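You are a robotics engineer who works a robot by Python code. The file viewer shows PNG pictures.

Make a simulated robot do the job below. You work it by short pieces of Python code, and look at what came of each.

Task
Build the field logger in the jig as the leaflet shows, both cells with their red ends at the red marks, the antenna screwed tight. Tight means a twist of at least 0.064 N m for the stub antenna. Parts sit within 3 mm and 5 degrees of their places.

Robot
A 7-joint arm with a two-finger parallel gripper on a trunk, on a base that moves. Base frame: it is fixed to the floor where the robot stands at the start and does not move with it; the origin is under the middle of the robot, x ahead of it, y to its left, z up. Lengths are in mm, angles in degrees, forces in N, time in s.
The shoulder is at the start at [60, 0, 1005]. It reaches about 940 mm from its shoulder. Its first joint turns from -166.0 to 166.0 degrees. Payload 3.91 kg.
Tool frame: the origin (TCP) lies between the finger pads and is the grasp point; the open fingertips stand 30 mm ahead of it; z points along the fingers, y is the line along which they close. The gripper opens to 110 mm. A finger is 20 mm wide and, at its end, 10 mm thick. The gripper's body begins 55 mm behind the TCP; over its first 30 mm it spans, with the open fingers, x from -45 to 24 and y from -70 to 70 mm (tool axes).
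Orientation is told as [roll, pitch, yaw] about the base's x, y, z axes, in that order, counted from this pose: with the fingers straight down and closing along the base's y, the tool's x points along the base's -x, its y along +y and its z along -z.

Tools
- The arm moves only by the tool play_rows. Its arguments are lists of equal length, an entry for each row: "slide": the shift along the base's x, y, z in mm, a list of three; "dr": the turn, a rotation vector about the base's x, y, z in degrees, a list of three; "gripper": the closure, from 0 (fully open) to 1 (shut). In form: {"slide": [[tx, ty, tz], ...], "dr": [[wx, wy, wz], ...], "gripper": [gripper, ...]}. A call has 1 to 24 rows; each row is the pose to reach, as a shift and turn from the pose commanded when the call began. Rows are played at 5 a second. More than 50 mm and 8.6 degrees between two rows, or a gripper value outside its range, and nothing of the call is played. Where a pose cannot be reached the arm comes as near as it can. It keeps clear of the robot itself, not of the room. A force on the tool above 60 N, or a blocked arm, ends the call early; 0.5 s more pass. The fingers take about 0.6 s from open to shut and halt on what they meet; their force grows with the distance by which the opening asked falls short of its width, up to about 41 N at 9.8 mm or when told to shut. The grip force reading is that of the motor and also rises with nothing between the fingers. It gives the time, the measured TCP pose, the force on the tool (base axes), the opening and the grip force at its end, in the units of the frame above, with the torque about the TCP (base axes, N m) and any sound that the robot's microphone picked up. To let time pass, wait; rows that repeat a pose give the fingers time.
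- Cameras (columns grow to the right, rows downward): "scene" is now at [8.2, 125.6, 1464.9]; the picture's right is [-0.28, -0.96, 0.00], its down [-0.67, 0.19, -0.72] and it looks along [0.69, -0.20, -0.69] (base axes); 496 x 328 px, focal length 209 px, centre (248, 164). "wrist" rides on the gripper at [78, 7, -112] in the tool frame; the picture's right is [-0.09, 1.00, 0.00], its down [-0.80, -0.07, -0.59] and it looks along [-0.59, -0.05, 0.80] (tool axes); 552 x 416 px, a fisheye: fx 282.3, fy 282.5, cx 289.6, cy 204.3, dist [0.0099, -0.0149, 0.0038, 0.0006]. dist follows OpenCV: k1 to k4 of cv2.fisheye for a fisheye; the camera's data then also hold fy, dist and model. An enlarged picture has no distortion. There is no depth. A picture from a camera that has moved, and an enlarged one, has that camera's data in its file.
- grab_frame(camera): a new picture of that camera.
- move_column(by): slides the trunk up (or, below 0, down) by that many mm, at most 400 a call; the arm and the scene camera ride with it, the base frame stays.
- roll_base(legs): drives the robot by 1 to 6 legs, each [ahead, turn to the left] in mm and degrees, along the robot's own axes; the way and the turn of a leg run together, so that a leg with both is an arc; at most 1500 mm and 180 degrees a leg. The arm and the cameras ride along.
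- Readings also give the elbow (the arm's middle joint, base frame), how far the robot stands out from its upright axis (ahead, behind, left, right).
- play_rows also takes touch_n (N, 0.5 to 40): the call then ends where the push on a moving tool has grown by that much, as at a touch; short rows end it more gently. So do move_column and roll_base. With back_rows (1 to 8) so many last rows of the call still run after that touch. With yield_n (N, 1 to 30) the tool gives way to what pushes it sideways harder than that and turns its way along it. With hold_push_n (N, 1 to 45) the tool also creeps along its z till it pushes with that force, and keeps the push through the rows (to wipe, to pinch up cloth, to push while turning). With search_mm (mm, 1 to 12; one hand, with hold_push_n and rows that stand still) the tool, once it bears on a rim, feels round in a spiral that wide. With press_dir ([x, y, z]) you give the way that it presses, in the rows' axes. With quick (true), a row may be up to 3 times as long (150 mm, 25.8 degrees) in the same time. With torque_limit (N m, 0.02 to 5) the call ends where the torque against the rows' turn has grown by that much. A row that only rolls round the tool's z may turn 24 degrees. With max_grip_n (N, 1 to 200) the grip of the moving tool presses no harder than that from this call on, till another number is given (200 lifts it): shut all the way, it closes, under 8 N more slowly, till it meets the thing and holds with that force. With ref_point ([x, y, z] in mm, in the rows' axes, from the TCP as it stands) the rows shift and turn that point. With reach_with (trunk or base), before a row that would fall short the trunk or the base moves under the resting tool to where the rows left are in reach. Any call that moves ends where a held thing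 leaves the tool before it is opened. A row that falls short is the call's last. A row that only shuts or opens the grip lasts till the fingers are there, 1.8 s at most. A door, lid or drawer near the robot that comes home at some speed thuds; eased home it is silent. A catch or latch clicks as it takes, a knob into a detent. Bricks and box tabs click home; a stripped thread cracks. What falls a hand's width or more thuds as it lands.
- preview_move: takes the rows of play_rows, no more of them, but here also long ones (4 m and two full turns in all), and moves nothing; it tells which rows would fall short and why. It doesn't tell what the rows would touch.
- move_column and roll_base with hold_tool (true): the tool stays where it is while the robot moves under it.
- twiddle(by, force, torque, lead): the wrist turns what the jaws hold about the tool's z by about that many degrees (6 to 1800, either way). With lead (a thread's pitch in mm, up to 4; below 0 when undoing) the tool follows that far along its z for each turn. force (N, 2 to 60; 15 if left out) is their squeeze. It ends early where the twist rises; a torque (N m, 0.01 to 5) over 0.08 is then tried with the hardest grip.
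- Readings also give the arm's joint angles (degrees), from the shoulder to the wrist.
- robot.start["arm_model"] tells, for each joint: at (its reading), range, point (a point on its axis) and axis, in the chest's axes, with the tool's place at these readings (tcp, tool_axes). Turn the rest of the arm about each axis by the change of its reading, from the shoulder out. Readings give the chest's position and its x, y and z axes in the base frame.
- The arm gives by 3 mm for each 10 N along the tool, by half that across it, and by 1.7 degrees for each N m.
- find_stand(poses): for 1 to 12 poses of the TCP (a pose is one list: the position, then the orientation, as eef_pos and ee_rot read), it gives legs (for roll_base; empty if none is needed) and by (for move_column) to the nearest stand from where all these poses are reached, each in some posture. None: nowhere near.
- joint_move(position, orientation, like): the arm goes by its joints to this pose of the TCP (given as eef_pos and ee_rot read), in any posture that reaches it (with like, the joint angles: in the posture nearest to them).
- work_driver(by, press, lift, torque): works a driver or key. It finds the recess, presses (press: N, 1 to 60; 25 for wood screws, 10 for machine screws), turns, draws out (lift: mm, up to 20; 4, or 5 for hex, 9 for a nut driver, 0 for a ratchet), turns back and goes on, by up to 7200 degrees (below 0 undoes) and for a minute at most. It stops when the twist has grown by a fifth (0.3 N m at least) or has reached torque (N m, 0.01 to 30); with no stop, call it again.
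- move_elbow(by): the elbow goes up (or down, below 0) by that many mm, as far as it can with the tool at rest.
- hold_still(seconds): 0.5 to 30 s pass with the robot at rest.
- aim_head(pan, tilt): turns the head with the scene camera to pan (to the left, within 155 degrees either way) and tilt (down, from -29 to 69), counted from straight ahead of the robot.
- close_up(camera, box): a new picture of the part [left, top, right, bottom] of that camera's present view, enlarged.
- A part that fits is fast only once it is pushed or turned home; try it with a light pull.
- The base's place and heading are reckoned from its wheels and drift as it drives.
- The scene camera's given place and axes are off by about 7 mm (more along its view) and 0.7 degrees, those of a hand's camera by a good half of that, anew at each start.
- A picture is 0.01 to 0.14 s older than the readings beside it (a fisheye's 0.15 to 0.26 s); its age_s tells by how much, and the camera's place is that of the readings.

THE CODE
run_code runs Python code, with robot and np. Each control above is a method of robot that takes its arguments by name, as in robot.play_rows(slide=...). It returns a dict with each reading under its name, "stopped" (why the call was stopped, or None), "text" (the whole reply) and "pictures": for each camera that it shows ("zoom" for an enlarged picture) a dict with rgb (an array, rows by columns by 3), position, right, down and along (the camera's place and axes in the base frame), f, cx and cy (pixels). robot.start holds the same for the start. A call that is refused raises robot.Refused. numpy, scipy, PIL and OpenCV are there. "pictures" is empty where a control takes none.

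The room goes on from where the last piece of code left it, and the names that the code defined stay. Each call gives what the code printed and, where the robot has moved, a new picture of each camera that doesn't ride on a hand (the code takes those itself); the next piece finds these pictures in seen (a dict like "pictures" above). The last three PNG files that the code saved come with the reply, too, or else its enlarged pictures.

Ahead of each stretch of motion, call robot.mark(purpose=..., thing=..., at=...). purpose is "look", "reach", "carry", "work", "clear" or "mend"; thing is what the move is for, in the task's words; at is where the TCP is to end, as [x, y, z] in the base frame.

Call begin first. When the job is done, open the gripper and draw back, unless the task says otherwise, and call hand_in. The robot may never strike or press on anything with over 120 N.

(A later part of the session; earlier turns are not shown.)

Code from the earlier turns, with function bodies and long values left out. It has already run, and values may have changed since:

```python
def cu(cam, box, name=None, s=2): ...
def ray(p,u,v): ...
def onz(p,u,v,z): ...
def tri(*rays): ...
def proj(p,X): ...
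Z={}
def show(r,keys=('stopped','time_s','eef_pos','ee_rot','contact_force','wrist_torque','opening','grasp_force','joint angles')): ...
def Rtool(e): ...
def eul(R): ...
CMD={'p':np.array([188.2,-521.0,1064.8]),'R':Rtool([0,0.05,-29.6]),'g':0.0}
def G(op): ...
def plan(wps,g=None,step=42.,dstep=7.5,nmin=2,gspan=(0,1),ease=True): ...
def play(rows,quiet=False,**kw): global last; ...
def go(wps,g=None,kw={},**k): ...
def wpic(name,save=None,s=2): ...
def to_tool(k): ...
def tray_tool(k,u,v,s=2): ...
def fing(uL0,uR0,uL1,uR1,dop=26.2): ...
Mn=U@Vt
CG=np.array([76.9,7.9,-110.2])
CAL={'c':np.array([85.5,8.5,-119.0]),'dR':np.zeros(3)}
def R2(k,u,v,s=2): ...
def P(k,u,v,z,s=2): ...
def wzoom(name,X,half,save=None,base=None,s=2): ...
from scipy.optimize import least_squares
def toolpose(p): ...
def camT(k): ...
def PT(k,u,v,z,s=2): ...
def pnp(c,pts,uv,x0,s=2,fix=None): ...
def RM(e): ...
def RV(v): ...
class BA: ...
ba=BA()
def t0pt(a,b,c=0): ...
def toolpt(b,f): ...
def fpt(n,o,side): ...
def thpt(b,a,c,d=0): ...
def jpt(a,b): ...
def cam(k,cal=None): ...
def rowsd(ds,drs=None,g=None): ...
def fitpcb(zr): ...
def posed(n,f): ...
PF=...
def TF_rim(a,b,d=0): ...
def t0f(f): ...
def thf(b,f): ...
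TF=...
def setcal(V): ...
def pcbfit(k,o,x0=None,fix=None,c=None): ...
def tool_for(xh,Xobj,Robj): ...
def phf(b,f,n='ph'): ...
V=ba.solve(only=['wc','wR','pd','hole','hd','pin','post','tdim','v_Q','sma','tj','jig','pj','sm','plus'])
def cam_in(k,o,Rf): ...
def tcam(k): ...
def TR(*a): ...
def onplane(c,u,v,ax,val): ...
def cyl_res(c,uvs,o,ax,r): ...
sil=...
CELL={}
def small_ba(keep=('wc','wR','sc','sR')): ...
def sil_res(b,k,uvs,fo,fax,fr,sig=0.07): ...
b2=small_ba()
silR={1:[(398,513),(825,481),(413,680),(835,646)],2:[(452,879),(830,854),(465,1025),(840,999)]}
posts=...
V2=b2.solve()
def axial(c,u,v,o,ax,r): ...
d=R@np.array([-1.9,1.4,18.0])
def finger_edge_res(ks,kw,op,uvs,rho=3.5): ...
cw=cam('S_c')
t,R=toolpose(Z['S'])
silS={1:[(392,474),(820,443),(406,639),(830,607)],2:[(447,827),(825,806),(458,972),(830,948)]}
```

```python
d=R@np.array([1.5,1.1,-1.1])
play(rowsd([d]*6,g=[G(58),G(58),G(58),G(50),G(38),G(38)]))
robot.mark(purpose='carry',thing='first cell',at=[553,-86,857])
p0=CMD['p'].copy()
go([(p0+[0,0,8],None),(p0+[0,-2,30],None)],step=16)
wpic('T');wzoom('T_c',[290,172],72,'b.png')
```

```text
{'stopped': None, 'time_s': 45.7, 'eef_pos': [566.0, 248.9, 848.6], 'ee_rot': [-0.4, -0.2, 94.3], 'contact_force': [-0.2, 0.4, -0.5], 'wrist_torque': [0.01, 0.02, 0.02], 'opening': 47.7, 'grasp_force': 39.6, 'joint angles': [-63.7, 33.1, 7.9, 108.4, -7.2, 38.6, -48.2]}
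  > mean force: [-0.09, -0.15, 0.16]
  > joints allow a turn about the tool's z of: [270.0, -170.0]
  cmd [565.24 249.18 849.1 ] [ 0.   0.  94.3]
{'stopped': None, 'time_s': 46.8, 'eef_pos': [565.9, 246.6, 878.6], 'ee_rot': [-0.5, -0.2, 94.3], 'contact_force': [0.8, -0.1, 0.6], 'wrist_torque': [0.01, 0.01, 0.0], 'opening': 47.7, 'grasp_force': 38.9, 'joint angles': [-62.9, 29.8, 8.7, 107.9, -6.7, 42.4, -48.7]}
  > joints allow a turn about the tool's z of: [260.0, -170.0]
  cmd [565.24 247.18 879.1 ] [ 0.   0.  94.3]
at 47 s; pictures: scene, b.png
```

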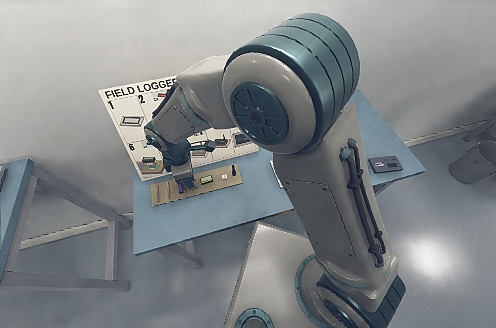

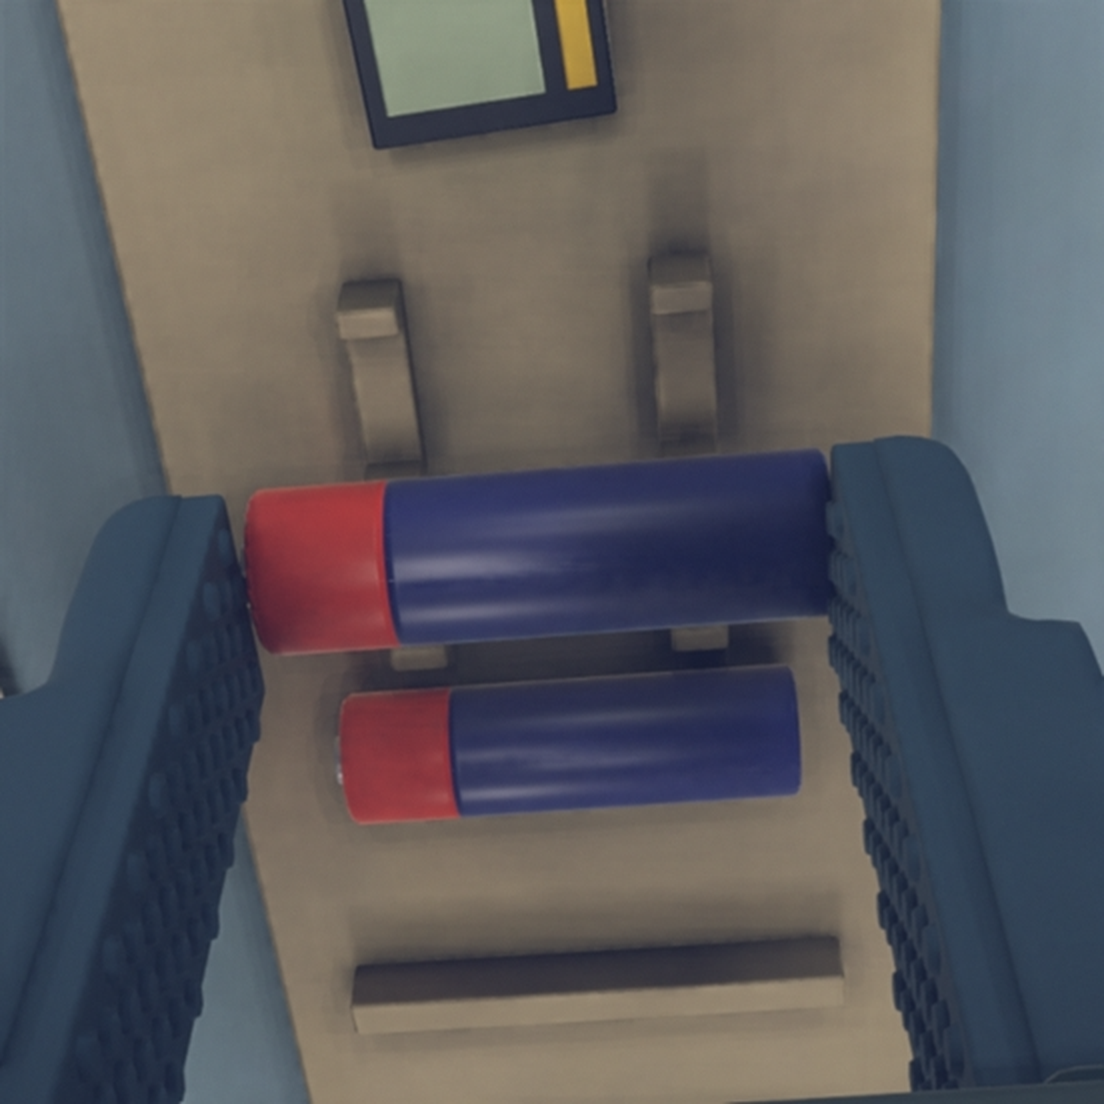

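```python
def cell_in_hand(k,silp,ends,L=48.15):
    c=camT(k)
    def f(x):
        o=np.array([x[0],0,x[1]]);ax=RM([0,0,x[2]])@[0,1,0]
        a=[axial(c,*q,o,ax,x[3]-0.4) for q in ends]
        return o,ax,a
    def res(x):
        o,ax,a=f(x);return cyl_res(c,silp,o,ax,x[3])+[abs(a[0]-a[1])-L]
    x=least_squares(res,[0,32,0,6.9]).x;o,ax,a=f(x)
    return o+ax*(a[0]+a[1])/2,x[2],x[3]
ch,cyaw,cr=cell_in_hand('T_c',[(385,480),(812,450),(401,644),(820,615)],[(244,560),(835,540)]);print(ch,cyaw,cr)
ch[1]=0.0
Rtj=RM([0,0,V['tj'][5]]);Rt=Rtj@Rtool([0,0,90])
Xc=V['tj'][:3]+Rtj@np.array([-0.45,38.7,-1.9]);tt=Xc-Rt@ch;print(tt)
go([([562,190,920],None),([556,60,925],None),(tt+[0,15,45],Rt),(tt+[0,0,15],Rt)])
last=robot.hold_still(seconds=0.5)
wpic('U');wzoom('U_all',[286,135],110,'a.png');wzoom('U_z',[290,165],66,'b.png')
Z['sU']=cu('scene',[270,148,324,190],'c.png')
```

```text
[ 0.77  0.56 32.03] 0.6294231288393789 6.898729188143929
[551.09 -67.49 856.55]
{'stopped': None, 'time_s': 49.5, 'eef_pos': [551.5, -68.4, 872.0], 'ee_rot': [-0.5, -0.2, 94.3], 'contact_force': [-0.5, -0.9, 0.1], 'wrist_torque': [-0.03, 0.02, 0.01], 'opening': 47.7, 'grasp_force': 39.1, 'joint angles': [-29.5, 16.5, -0.3, 132.7, 0.4, 30.4, -95.3]}
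  > joints allow a turn about the tool's z of: [330.0, -140.0]
  cmd [551.09 -67.49 871.55] [ 0.    0.   94.38]
at 50 s; pictures: scene, a.png, b.png, c.png
```

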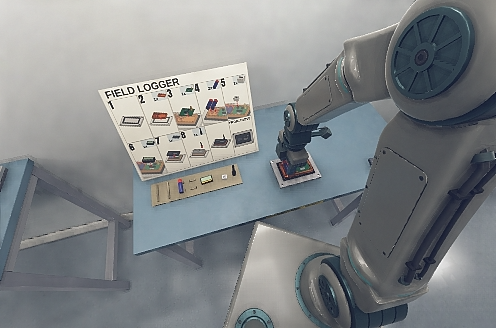

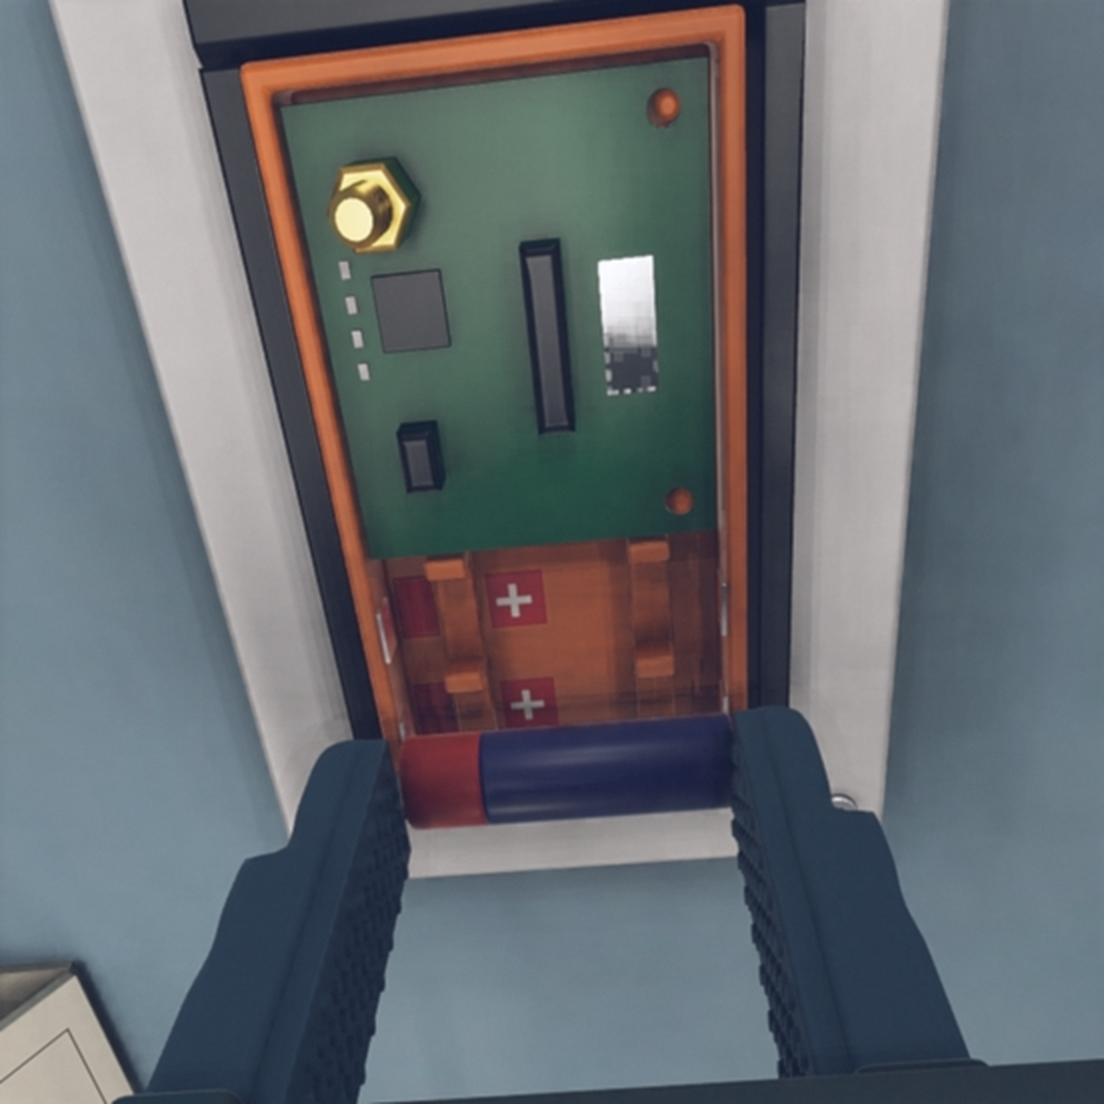

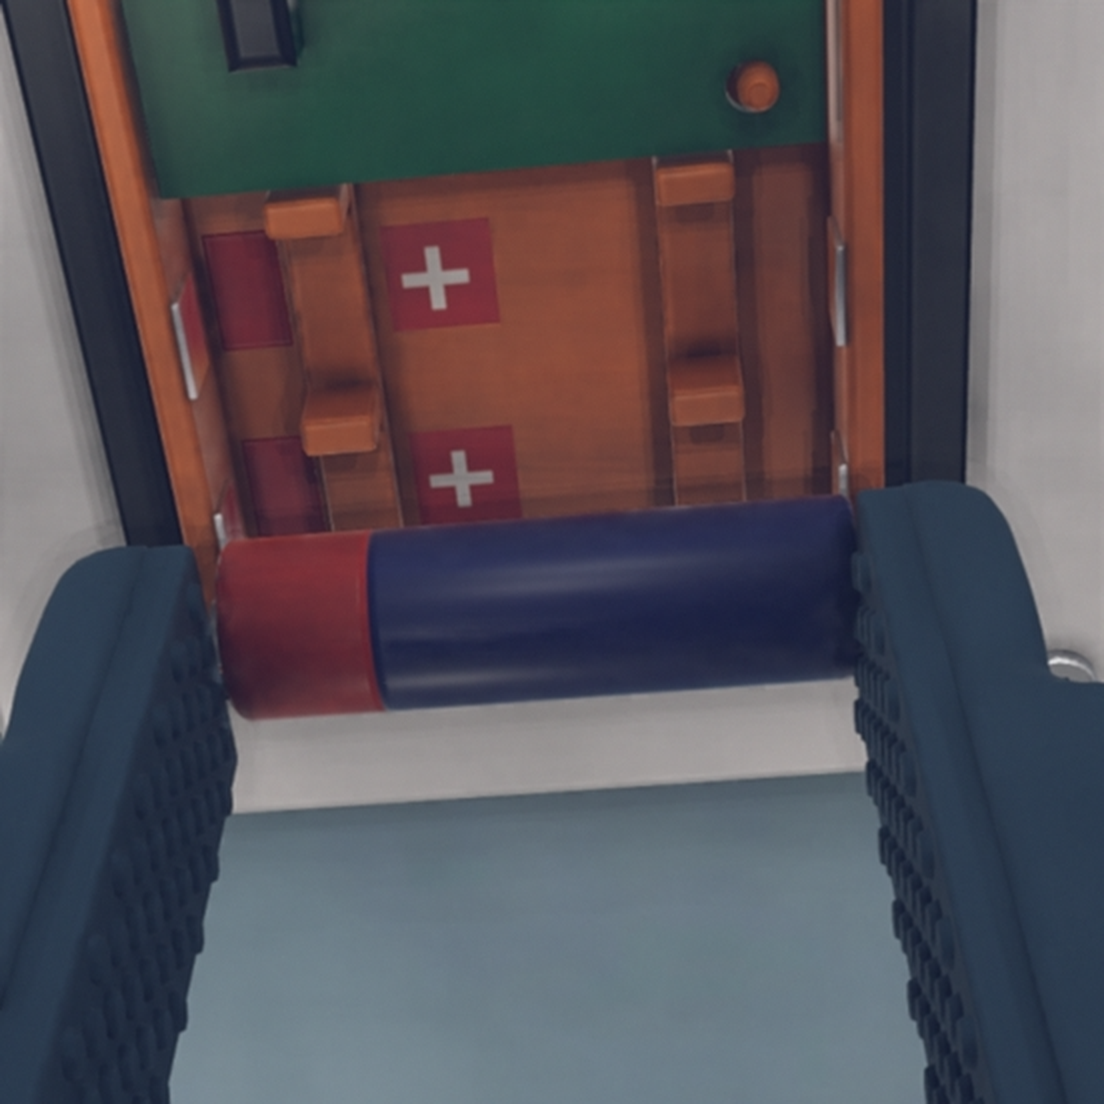

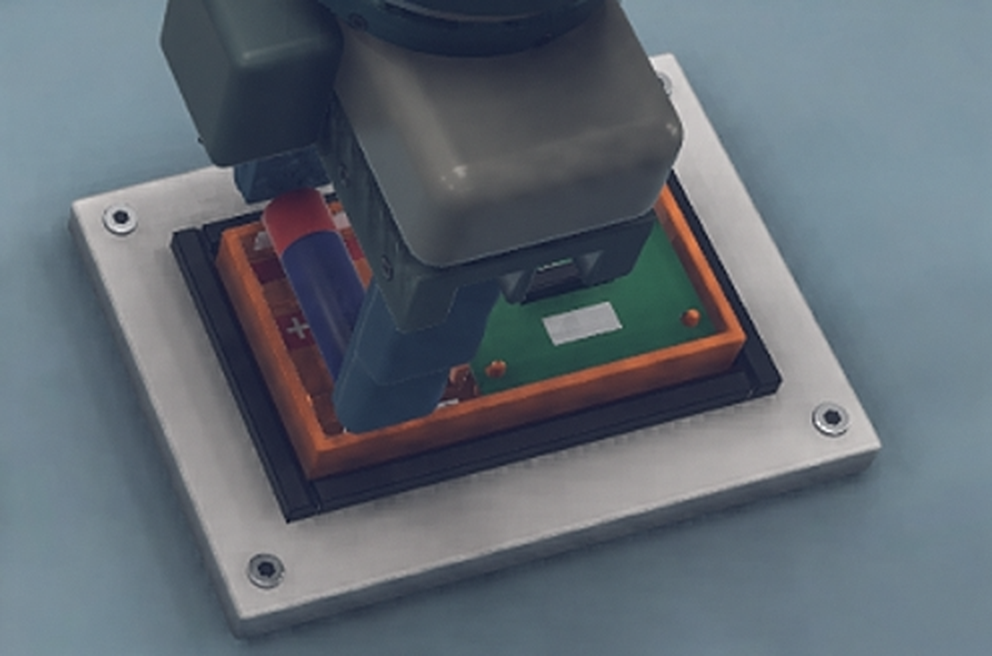

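```python
W={}
for n,f in PF.items(): W[n]=posed('pj',f)(V)
for n,f in TF.items(): W[n]=posed('tj',f)(V)
for a,an in((1,'f'),(-1,'n')):
    for b,bn in((1,'l'),(-1,'r')):
        W['rim_'+an+bn]=posed('tj',TF_rim(a,b))(V);W['scr_'+an+bn]=jpt(a,b)(V)
def locate(obsd,verbose=True):
    """obsd: {picture:{name:uv}} all from one stop; returns refined tool pose"""
    k0=list(obsd)[0];b=Z[k0]['base'];t0_,R0_=toolpose(Z[b])
    def cams(x):
        out={}
        for k in obsd:
            c=dict(Z[k]);R=RV(x[3:])@R0_;c['position']=t0_+x[:3]+R@CAL['c'];c['right'],c['down'],c['along']=(R@RV(CAL['dR'])@Mn).T;out[k]=c
        return out
    def res(x):
        C=cams(x)
        return np.concatenate([(2*proj(C[k],W[n])-uv)/1.5 for k in obsd for n,uv in obsd[k].items()]+[x[:3]/[2,2,0.5],x[3:]/[.06,.06,.12]])
    o=least_squares(res,np.zeros(6),loss='soft_l1',f_scale=2)
    if verbose: print('delta',o.x,'res',np.round(o.fun[:-6]*1.5,1))
    return t0_+o.x[:3],RV(o.x[3:])@R0_
t,R=locate({'U_all':{'rim_fr':(240,64),'rim_nr':(744,3),'c_fr':(281,107),'c_nr':(706,57),'sma':(353,218),'lab_fr':(598,261),'lab_nr':(653,255),'chip_fr':(372,276),'chip_nr':(441,269),'w0':(345,270),'w3':(363,372),'hd_flt':(539,434),'hd_nlt':(575,431)},
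 'U_z':{'plus1':(435,277),'plus2':(461,478),'c_fl':(160,199),'sm_flt':(230,72),'sm_nlt':(297,66)}})
ch,cyaw,cr=cell_in_hand('U_z',[(370,533),(835,495),(387,709),(845,677)],[(217,620),(860,595)]);print(ch,cyaw,cr)
def intray(X): return Rtj.T@(X-V['tj'][:3])
print('cell in tray',intray(t+R@ch),'axis',Rtj.T@R@RM([0,0,cyaw])@[0,1,0],eul(R))
# scene check of the cell's height
cs=cam('sU');off=np.mean([np.array(uv)-2*proj(cs,W[n]) for n,uv in {'scr_nl':(265,570),'scr_fl':(119,218),'scr_nr':(832,417),'rim_fl':(222,233),'rim_nl':(317,454)}.items()],axis=0);print(off)
for dz in(-1,0,1):
    c2=CAL['c']+(ch-CAL['c'])*(1+dz/149)
    print(dz,cyl_res(cs,np.array([(277,253),(325,365),(333,230),(362,296)])-off,t+R@c2,R@RM([0,0,cyaw])@[0,1,0],cr*(1+dz/149)))
```

```text
delta [-1.44  0.32 -0.84 -0.01  0.02  0.09] res [-0.2  1.9  1.   2.8 -1.  -0.6  0.9 -0.1  0.1  2.4 -0.2 -0.3 -0.6  0.
 -1.7 -0.1 -1.8 -0.3 -0.4 -0.   0.5 -1.1 -0.6 -0.1 -0.3 -0.5  1.4 -0.1
  1.4  0.9  1.2 -0.9 -0.9 -0.9 -0.3 -1.1]
[ 0.26  0.52 32.76] 0.22532571243155544 6.895913728388079
cell in tray [-0.88 38.27 13.11] axis [-1.    0.   -0.01] [-0.51  0.02 94.48]
[-0.88  0.73]
-1 [np.float64(0.011803382917173977), np.float64(0.16571783376240035), np.float64(-0.8058956455965367), np.float64(-0.9135119210168101)]
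0 [np.float64(-0.910917159901711), np.float64(-0.7568214319517059), np.float64(0.03928170210578852), np.float64(-0.06845834902114678)]
1 [np.float64(-1.8336377027206634), np.float64(-1.6793606976658788), np.float64(0.8844590498081537), np.float64(0.7765952229745849)]
at 50 s; pictures: none, as the robot has not moved
```

```python
lat=Rtj@np.array([0.3,0.7,0])
zs=[2,5,7.5,9.5,11,12.3,13.6,14.8,16,17.2,18.4,19.6]
z0=last['eef_pos'][2]
r=play(rowsd([lat+[0,0,-z] for z in zs]),touch_n=8)
print('went',z0-r['eef_pos'][2])
wpic('V');wzoom('V_z',[290,165],66,'b.png')
Z['sV']=cu('scene',[274,155,304,185],'c.png')
```

```text
(CMD reset to the reading)
{'stopped': "stopped in row 12: the force on the tool changed by as much as was asked; the commanded pose now lies on the row's line, as far along as the tool got", 'time_s': 52.9, 'eef_pos': [551.6, -67.7, 857.6], 'ee_rot': [-0.1, -0.1, 94.4], 'contact_force': [0.1, -0.9, 0.0], 'wrist_torque': [-0.03, 0.04, 0.02], 'opening': 47.7, 'grasp_force': 39.4, 'joint angles': [-29.5, 18.8, -0.1, 132.9, 0.2, 28.1, -94.9]}
  > joints allow a turn about the tool's z of: [330.0, -140.0]
  > heard: snap
  > stopped in row 12: the force on the tool changed by as much as was asked; the commanded pose now lies on the row's line, as far along as the tool got
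  cmd [551.6 -67.7 857.6] [ 0.    0.   94.38]
went 14.699999999999932
at 53 s; pictures: scene, b.png, c.png
```

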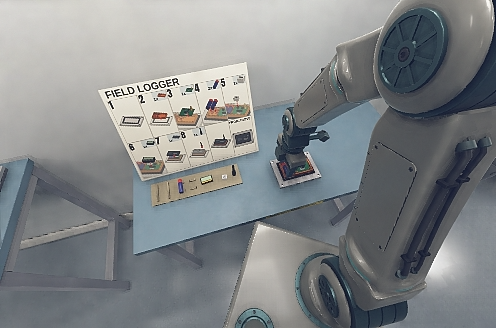

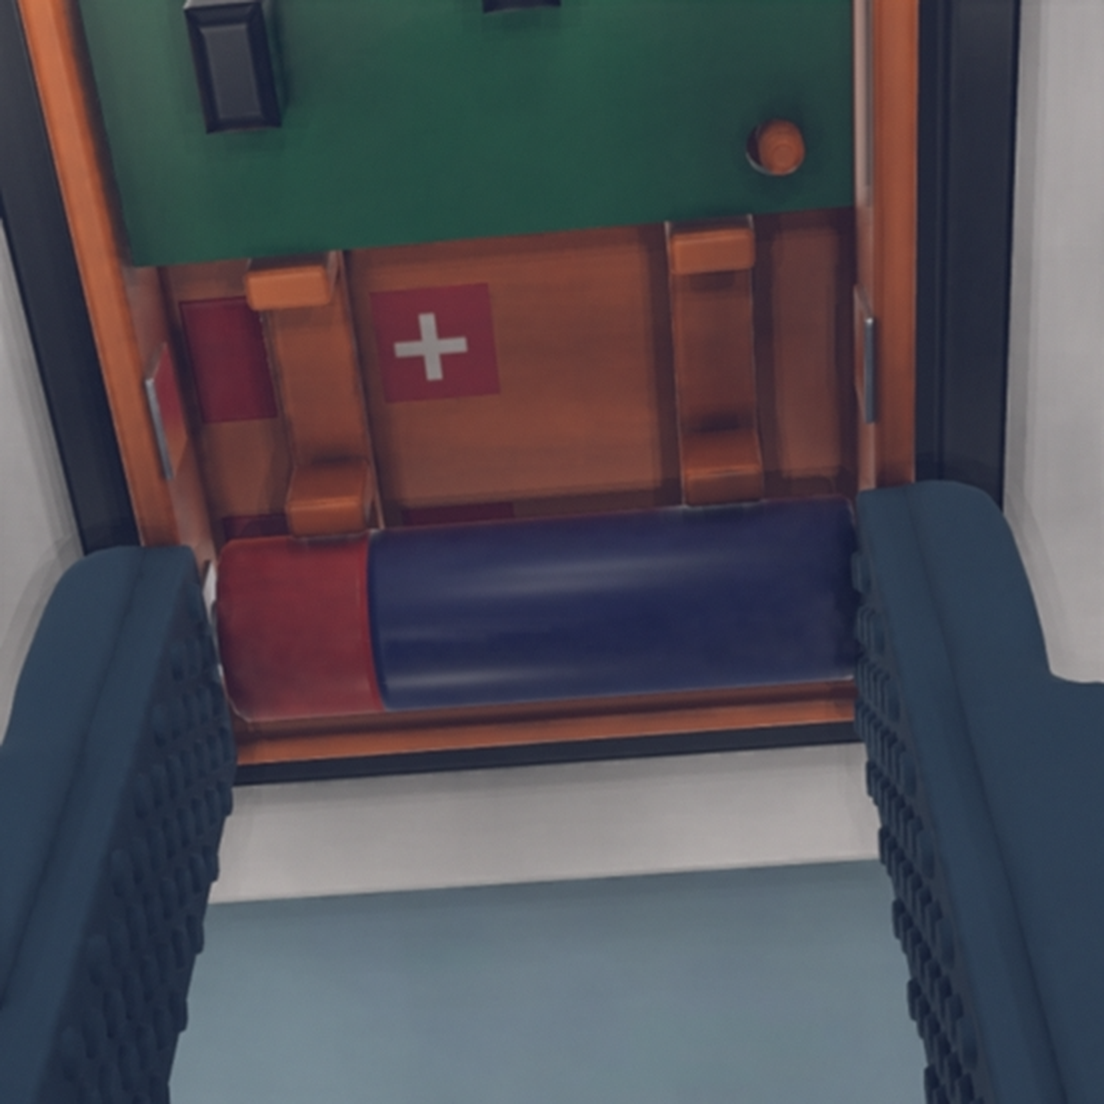

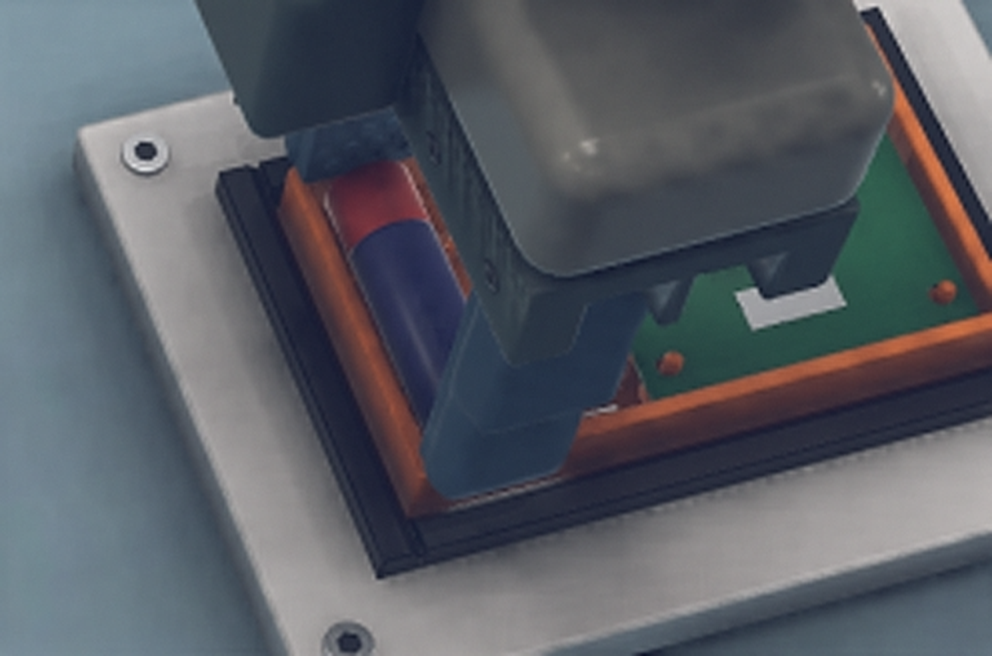

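```python
robot.mark(purpose='clear',thing='first cell',at=[551,-67,880])
play(rowsd([[0,0,0],[0,0,0],[0,0,5],[0,1,18]],g=[G(58)]*4),quiet=True)
robot.mark(purpose='reach',thing='second cell',at=[563,287,849])
go([([553,-40,905],None),([557,60,925],None),([561,220,915],None),([563.2,284,872],None),([563.2,286.6,849.1],Rt)])
wpic('X');wzoom('X_c',[290,172],72,'b.png')
wzoom('X_lcd',[578,200,816],40,'c.png')
```

```text
{'stopped': None, 'time_s': 57.2, 'eef_pos': [563.8, 289.0, 847.8], 'ee_rot': [-0.1, 0.0, 94.4], 'contact_force': [0.1, -1.1, -0.3], 'wrist_torque': [0.0, 0.01, 0.01], 'opening': 57.9, 'grasp_force': 0.0, 'joint angles': [-67.1, 36.0, 8.4, 103.0, -7.6, 41.4, -44.4]}
  > joints allow a turn about the tool's z of: [260.0, -170.0]
  cmd [563.2 286.6 849.1] [ 0.    0.   94.38]
at 57 s; pictures: scene, b.png, c.png
```

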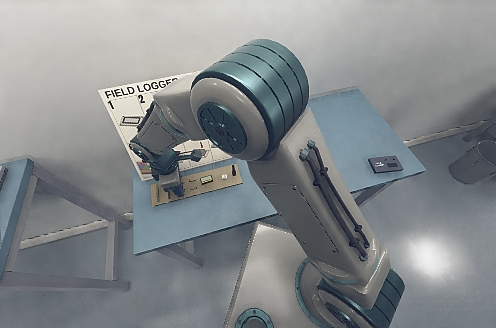

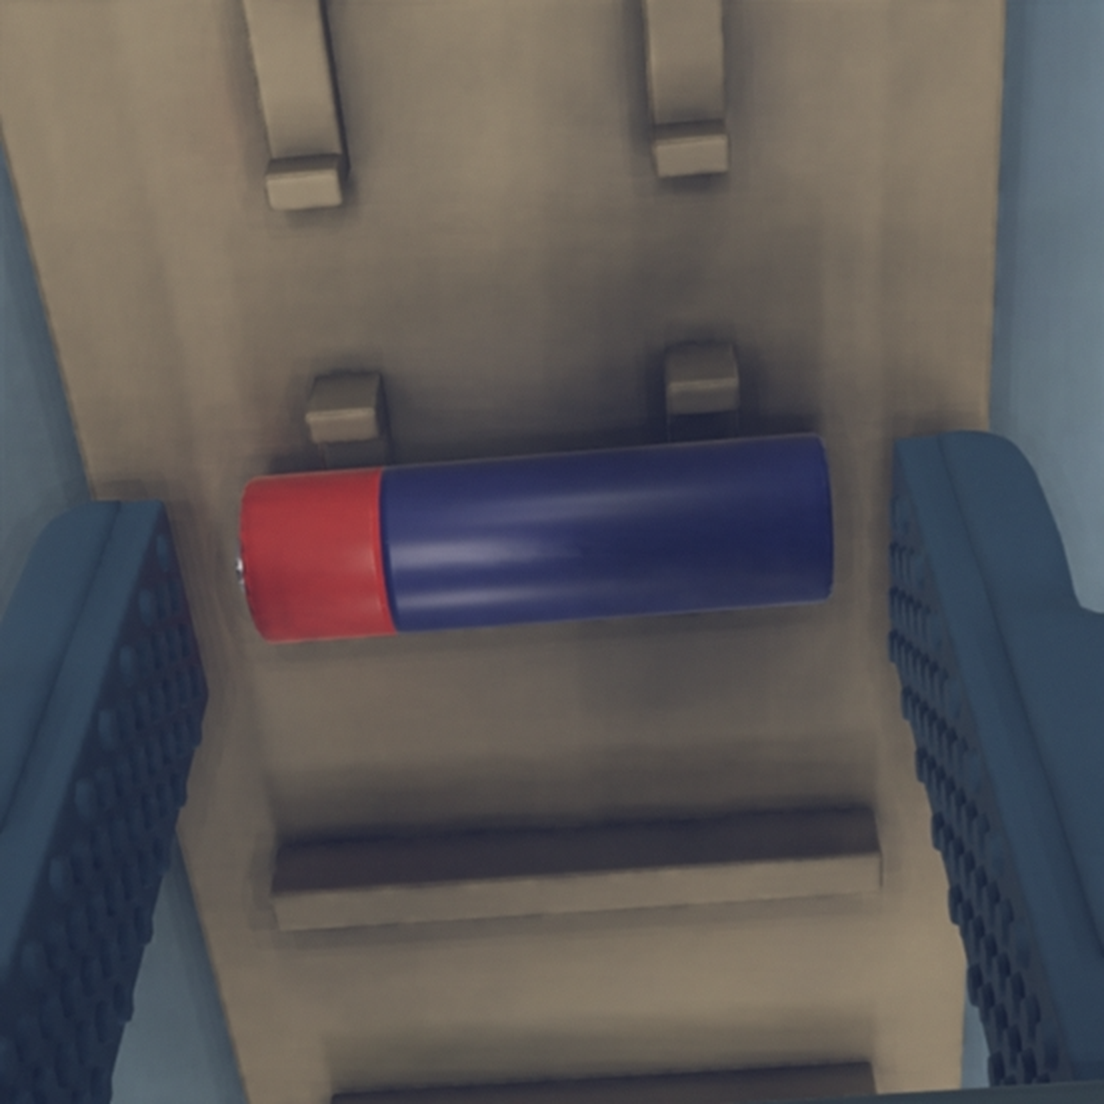

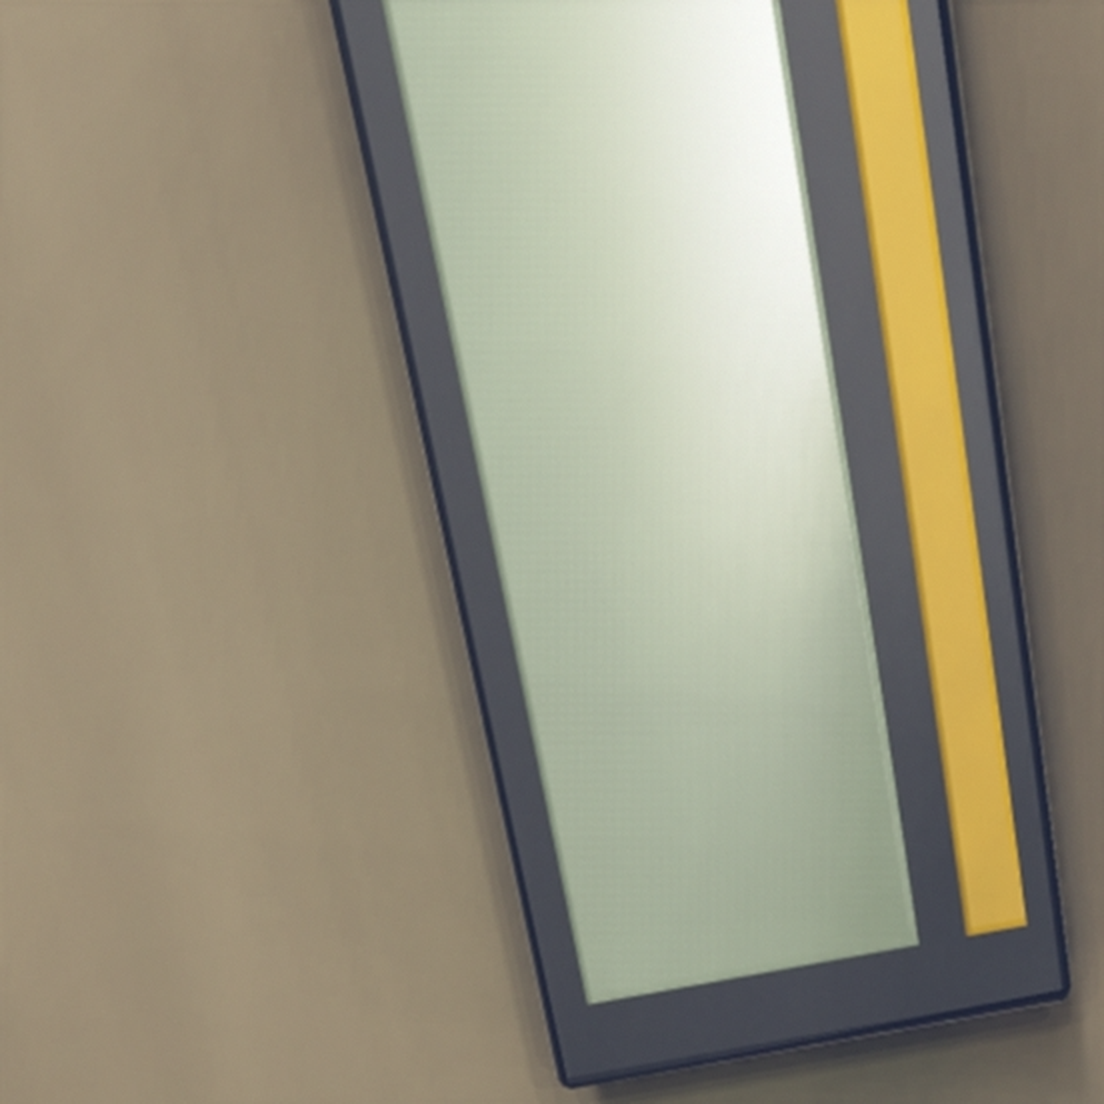

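```python
ch2,cy2,cr2=cell_in_hand('X_c',[(383,467),(810,433),(398,632),(820,602)],[(240,550),(833,530)]);print(ch2,cy2,cr2)
t,R=toolpose(Z['X']);print(t,eul(R))
CMD['p']=0.5*(np.array(Z['X']['eef'][0])+np.array(Z['X']['position'])-R@CG)*0.6+0.4*CMD['p'];print(CMD['p'])
d=R@np.array([ch2[0]-0.5,ch2[1]-0.5,np.clip(ch2[2]-32.3,-1.3,0)]);print(d)
play(rowsd([d]*6,g=[G(58),G(58),G(58),G(50),G(38),G(38)]))
robot.mark(purpose='carry',thing='second cell',at=[552.5,-86,857])
p0=CMD['p'].copy()
Xc=V['tj'][:3]+Rtj@np.array([-0.55,20.55,-1.9]);tt=Xc-Rt@np.array([0.5,0.55,32.3]);print(tt)
go([(p0+[0,0,12],None),(p0+[0,-6,40],None),([561,200,920],None),([556,50,925],None),(tt+[0,12,48],Rt),(tt+[0,0,17],Rt)])
last=robot.hold_still(seconds=0.5)
wpic('Y');wzoom('Y_all',[286,150],110,'a.png');wzoom('Y_z',[290,165],66,'b.png')
Z['sY']=cu('scene',[270,148,324,190],'c.png')
```

```text
[ 1.94  0.42 32.24] 0.28522572628678133 6.975762952943897
[564.59 288.14 848.12] [-0.21  0.07 94.47]
[564.03 287.53 848.51]
[ 0.19 -1.43  0.06]
{'stopped': None, 'time_s': 58.5, 'eef_pos': [565.5, 286.3, 848.1], 'ee_rot': [-0.1, 0.0, 94.4], 'contact_force': [-0.5, -0.7, 1.8], 'wrist_torque': [-0.02, 0.03, -0.02], 'opening': 47.7, 'grasp_force': 40.6, 'joint angles': [-66.8, 35.9, 8.5, 103.1, -7.6, 41.4, -44.7]}
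  > mean force: [-0.1, -0.05, 0.67]
  > joints allow a turn about the tool's z of: [260.0, -170.0]
  cmd [564.22 286.1  848.57] [ 0.    0.   94.38]
[552.94 -85.82 856.82]
{'stopped': None, 'time_s': 61.6, 'eef_pos': [551.9, -85.6, 873.4], 'ee_rot': [-0.1, 0.0, 94.4], 'contact_force': [0.4, -0.2, 0.0], 'wrist_torque': [0.02, 0.01, -0.02], 'opening': 47.7, 'grasp_force': 40.9, 'joint angles': [-26.0, 16.7, 0.4, 132.1, -0.1, 31.0, -97.6]}
  > joints allow a turn about the tool's z of: [330.0, -140.0]
  cmd [552.94 -85.82 873.82] [ 0.    0.   94.38]
at 62 s; pictures: scene, a.png, b.png, c.png
```

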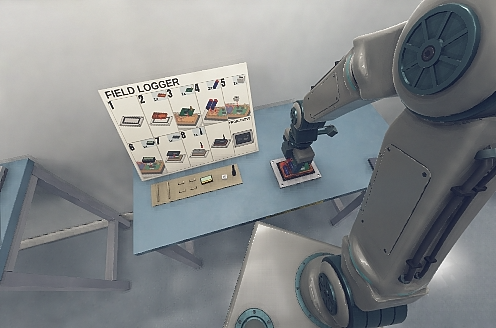

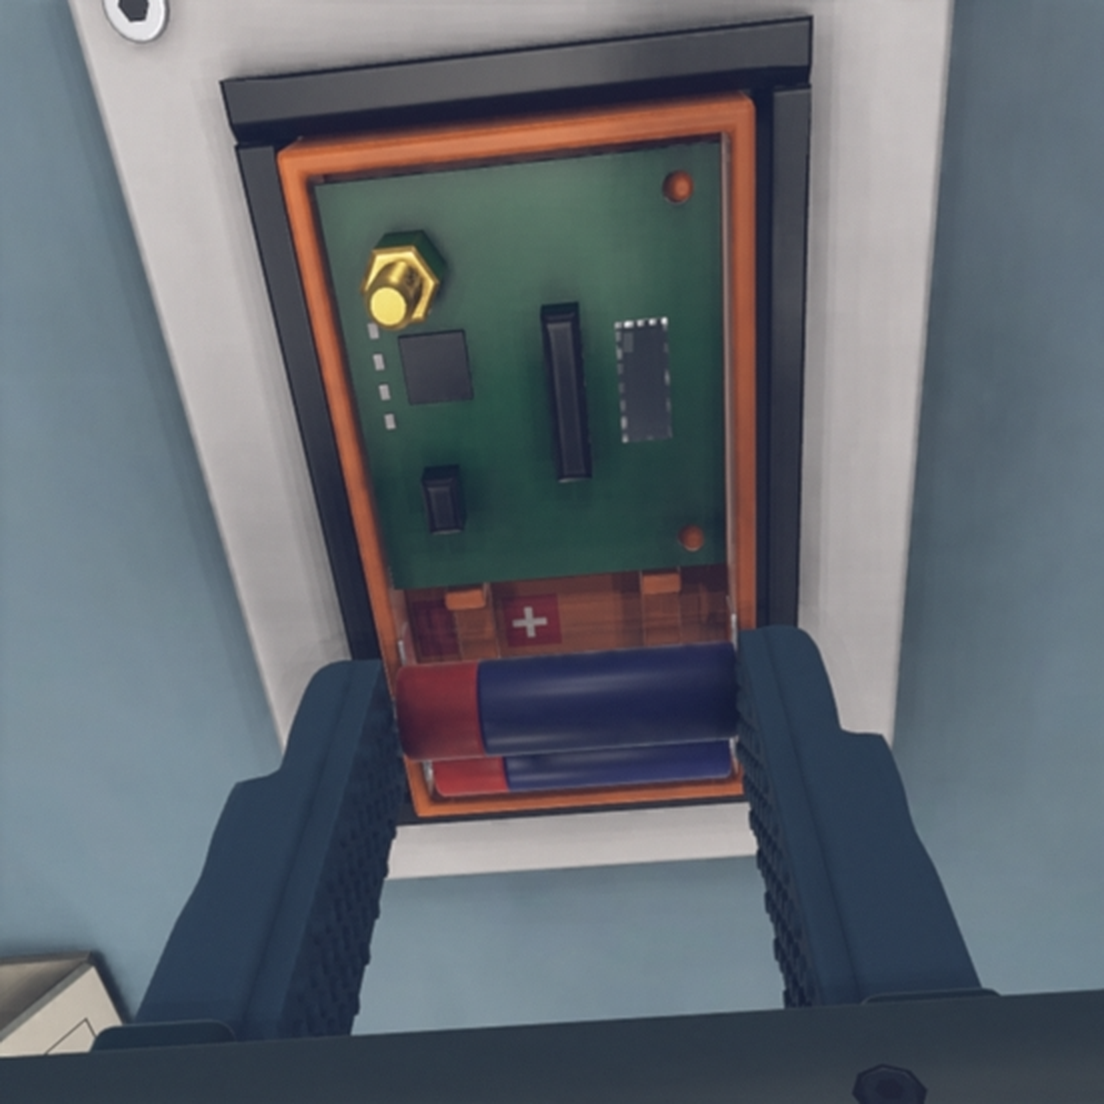

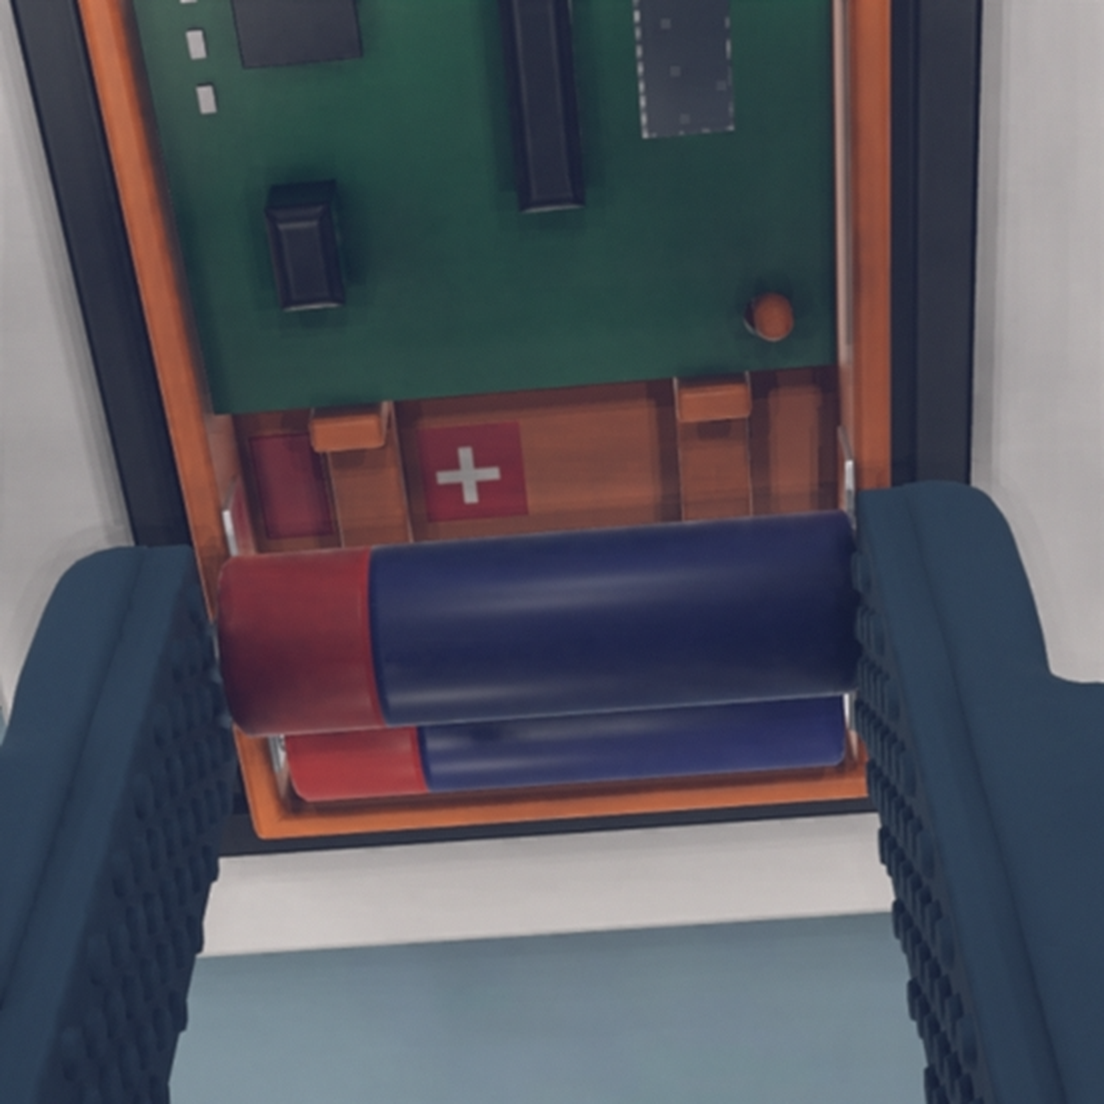

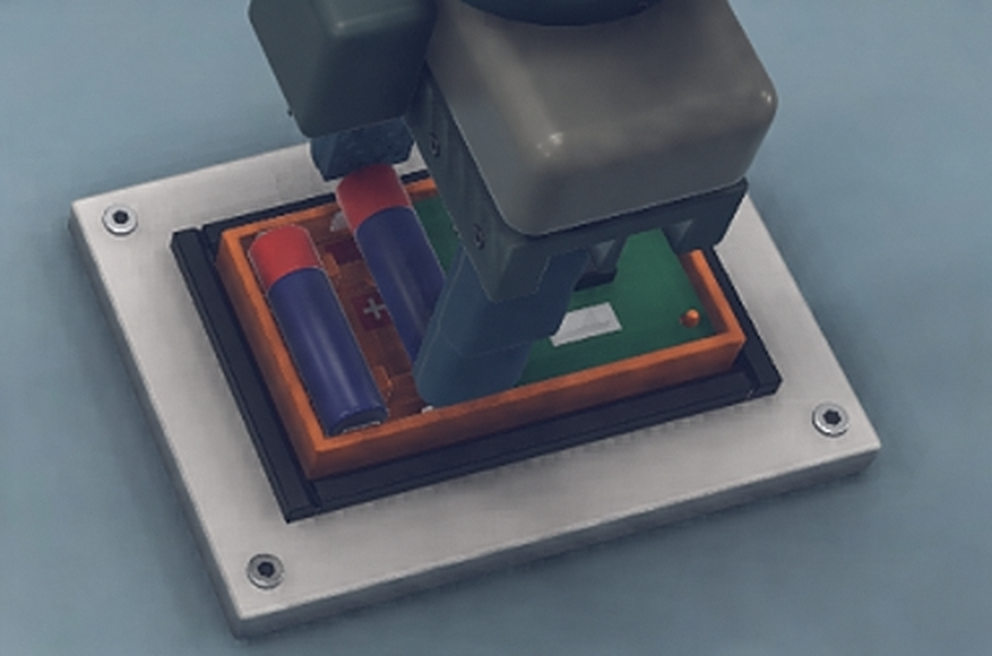

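```python
t,R=locate({'Y_all':{'rim_fr':(276,153),'rim_nr':(755,100),'rim_fl':(418,818),'sma':(387,305),'lab_fr':(615,322),'lab_nr':(667,317),'chip_fr':(399,337),'w0':(373,330)},
 'Y_z':{'plus1':(468,474),'c_fl':(215,415),'sm_flt':(281,312),'sm_nlt':(344,306),'w3':(206,99),'w2':(196,44),'hd_flt':(520,213),'hd_nlt':(584,208),'lab_fl':(642,138),'lab_nl':(735,130),'rim_fl':(258,839)}})
ch,cyaw,cr=cell_in_hand('Y_z',[(371,548),(835,510),(388,725),(845,692)],[(218,635),(860,610)]);print(ch,cyaw,cr)
print('cell in tray',intray(t+R@ch),'axis',Rtj.T@R@RM([0,0,cyaw])@[0,1,0],eul(R))
cs=cam('sY');off=np.mean([np.array(uv)-2*proj(cs,W[n]) for n,uv in {'scr_nl':(265,570),'scr_fl':(119,218),'scr_nr':(832,417),'rim_fl':(222,233),'rim_nl':(317,454)}.items()],axis=0);print(off)
for dz in(-1,0,1):
    c2=CAL['c']+(ch-CAL['c'])*(1+dz/149)
    print(dz,intray(t+R@c2),np.array(cyl_res(cs,np.array([(353,231),(405,347),(411,207),(440,270)])-off,t+R@c2,R@RM([0,0,cyaw])@[0,1,0],cr*(1+dz/149))))
# first cell
def res(x):
    o=V['tj'][:3]+Rtj@np.array([0,x[0],x[1]]);ax=Rtj@np.array([1,0,0])
    c=dict(Z['Y_z']);c['position']=t+R@CAL['c'];c['right'],c['down'],c['along']=(R@RV(CAL['dR'])@Mn).T
    return cyl_res(cs,np.array([(267,292),(320,416),(324,268),(381,398)])-off,o,ax,6.88)+cyl_res(c,[(430,793),(830,765)],o,ax,6.88)
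o=least_squares(res,[38.7,-2]);print('first cell y,z',o.x,o.fun)
```

```text
delta [ 0.16 -0.69 -1.13 -0.01  0.   -0.  ] res [ 0.7  0.2  0.8  1.8 -0.5 -1.8 -0.2  2.5 -0.6  0.6 -0.4  0.6 -2.  -0.7
 -0.5  0.9  1.3  1.1 -1.1 -0.1  0.3 -1.7  0.5 -1.1 -0.6 -0.1 -0.6  0.4
 -0.2 -1.3  1.  -2.   0.6  0.7 -0.4  0.5  0.7  0.4]
[-0.83  0.47 32.3 ] 0.11661563947158379 6.932364182433186
cell in tray [-0.11 21.09 14.17] axis [-1. -0. -0.] [-0.19 -0.08 94.51]
[-0.78  0.61]
-1 [-0.18 20.51 15.17] [-0.36 -0.16 -0.06 -0.18]
0 [-0.11 21.09 14.17] [-1.31 -1.11  0.81  0.69]
1 [-0.04 21.68 13.17] [-2.26 -2.06  1.68  1.56]
first cell y,z [38.26 -1.07] [-0.3  -0.05 -0.03 -0.32 -0.    0.01]
at 62 s; pictures: none, as the robot has not moved
```

```python
lat=Rtj@np.array([-0.35,-0.2,0])
zs=[2.5,6,8.8,10.8,12.3,13.6,14.9,16.1,17.3,18.5,19.7,20.9]
z0=last['eef_pos'][2]
r=play(rowsd([lat+[0,0,-z] for z in zs]),touch_n=8)
print('went',z0-r['eef_pos'][2])
wpic('AA');wzoom('AA_z',[290,165],66,'b.png')
Z['sAA']=cu('scene',[274,155,304,185],'c.png')
```

```text
(CMD reset to the reading)
{'stopped': "stopped in row 12: the force on the tool changed by as much as was asked; the commanded pose now lies on the row's line, as far along as the tool got", 'time_s': 64.9, 'eef_pos': [552.9, -87.2, 856.0], 'ee_rot': [-0.1, 0.0, 94.4], 'contact_force': [-0.9, 0.6, -0.4], 'wrist_torque': [0.0, 0.02, -0.01], 'opening': 47.7, 'grasp_force': 40.3, 'joint angles': [-25.8, 18.9, 0.6, 132.7, -0.2, 28.2, -97.5]}
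  > joints allow a turn about the tool's z of: [330.0, -140.0]
  > heard: snap
  > stopped in row 12: the force on the tool changed by as much as was asked; the commanded pose now lies on the row's line, as far along as the tool got
  cmd [552.9 -87.2 856. ] [ 0.    0.   94.38]
went 17.600000000000023
at 65 s; pictures: scene, b.png, c.png
```

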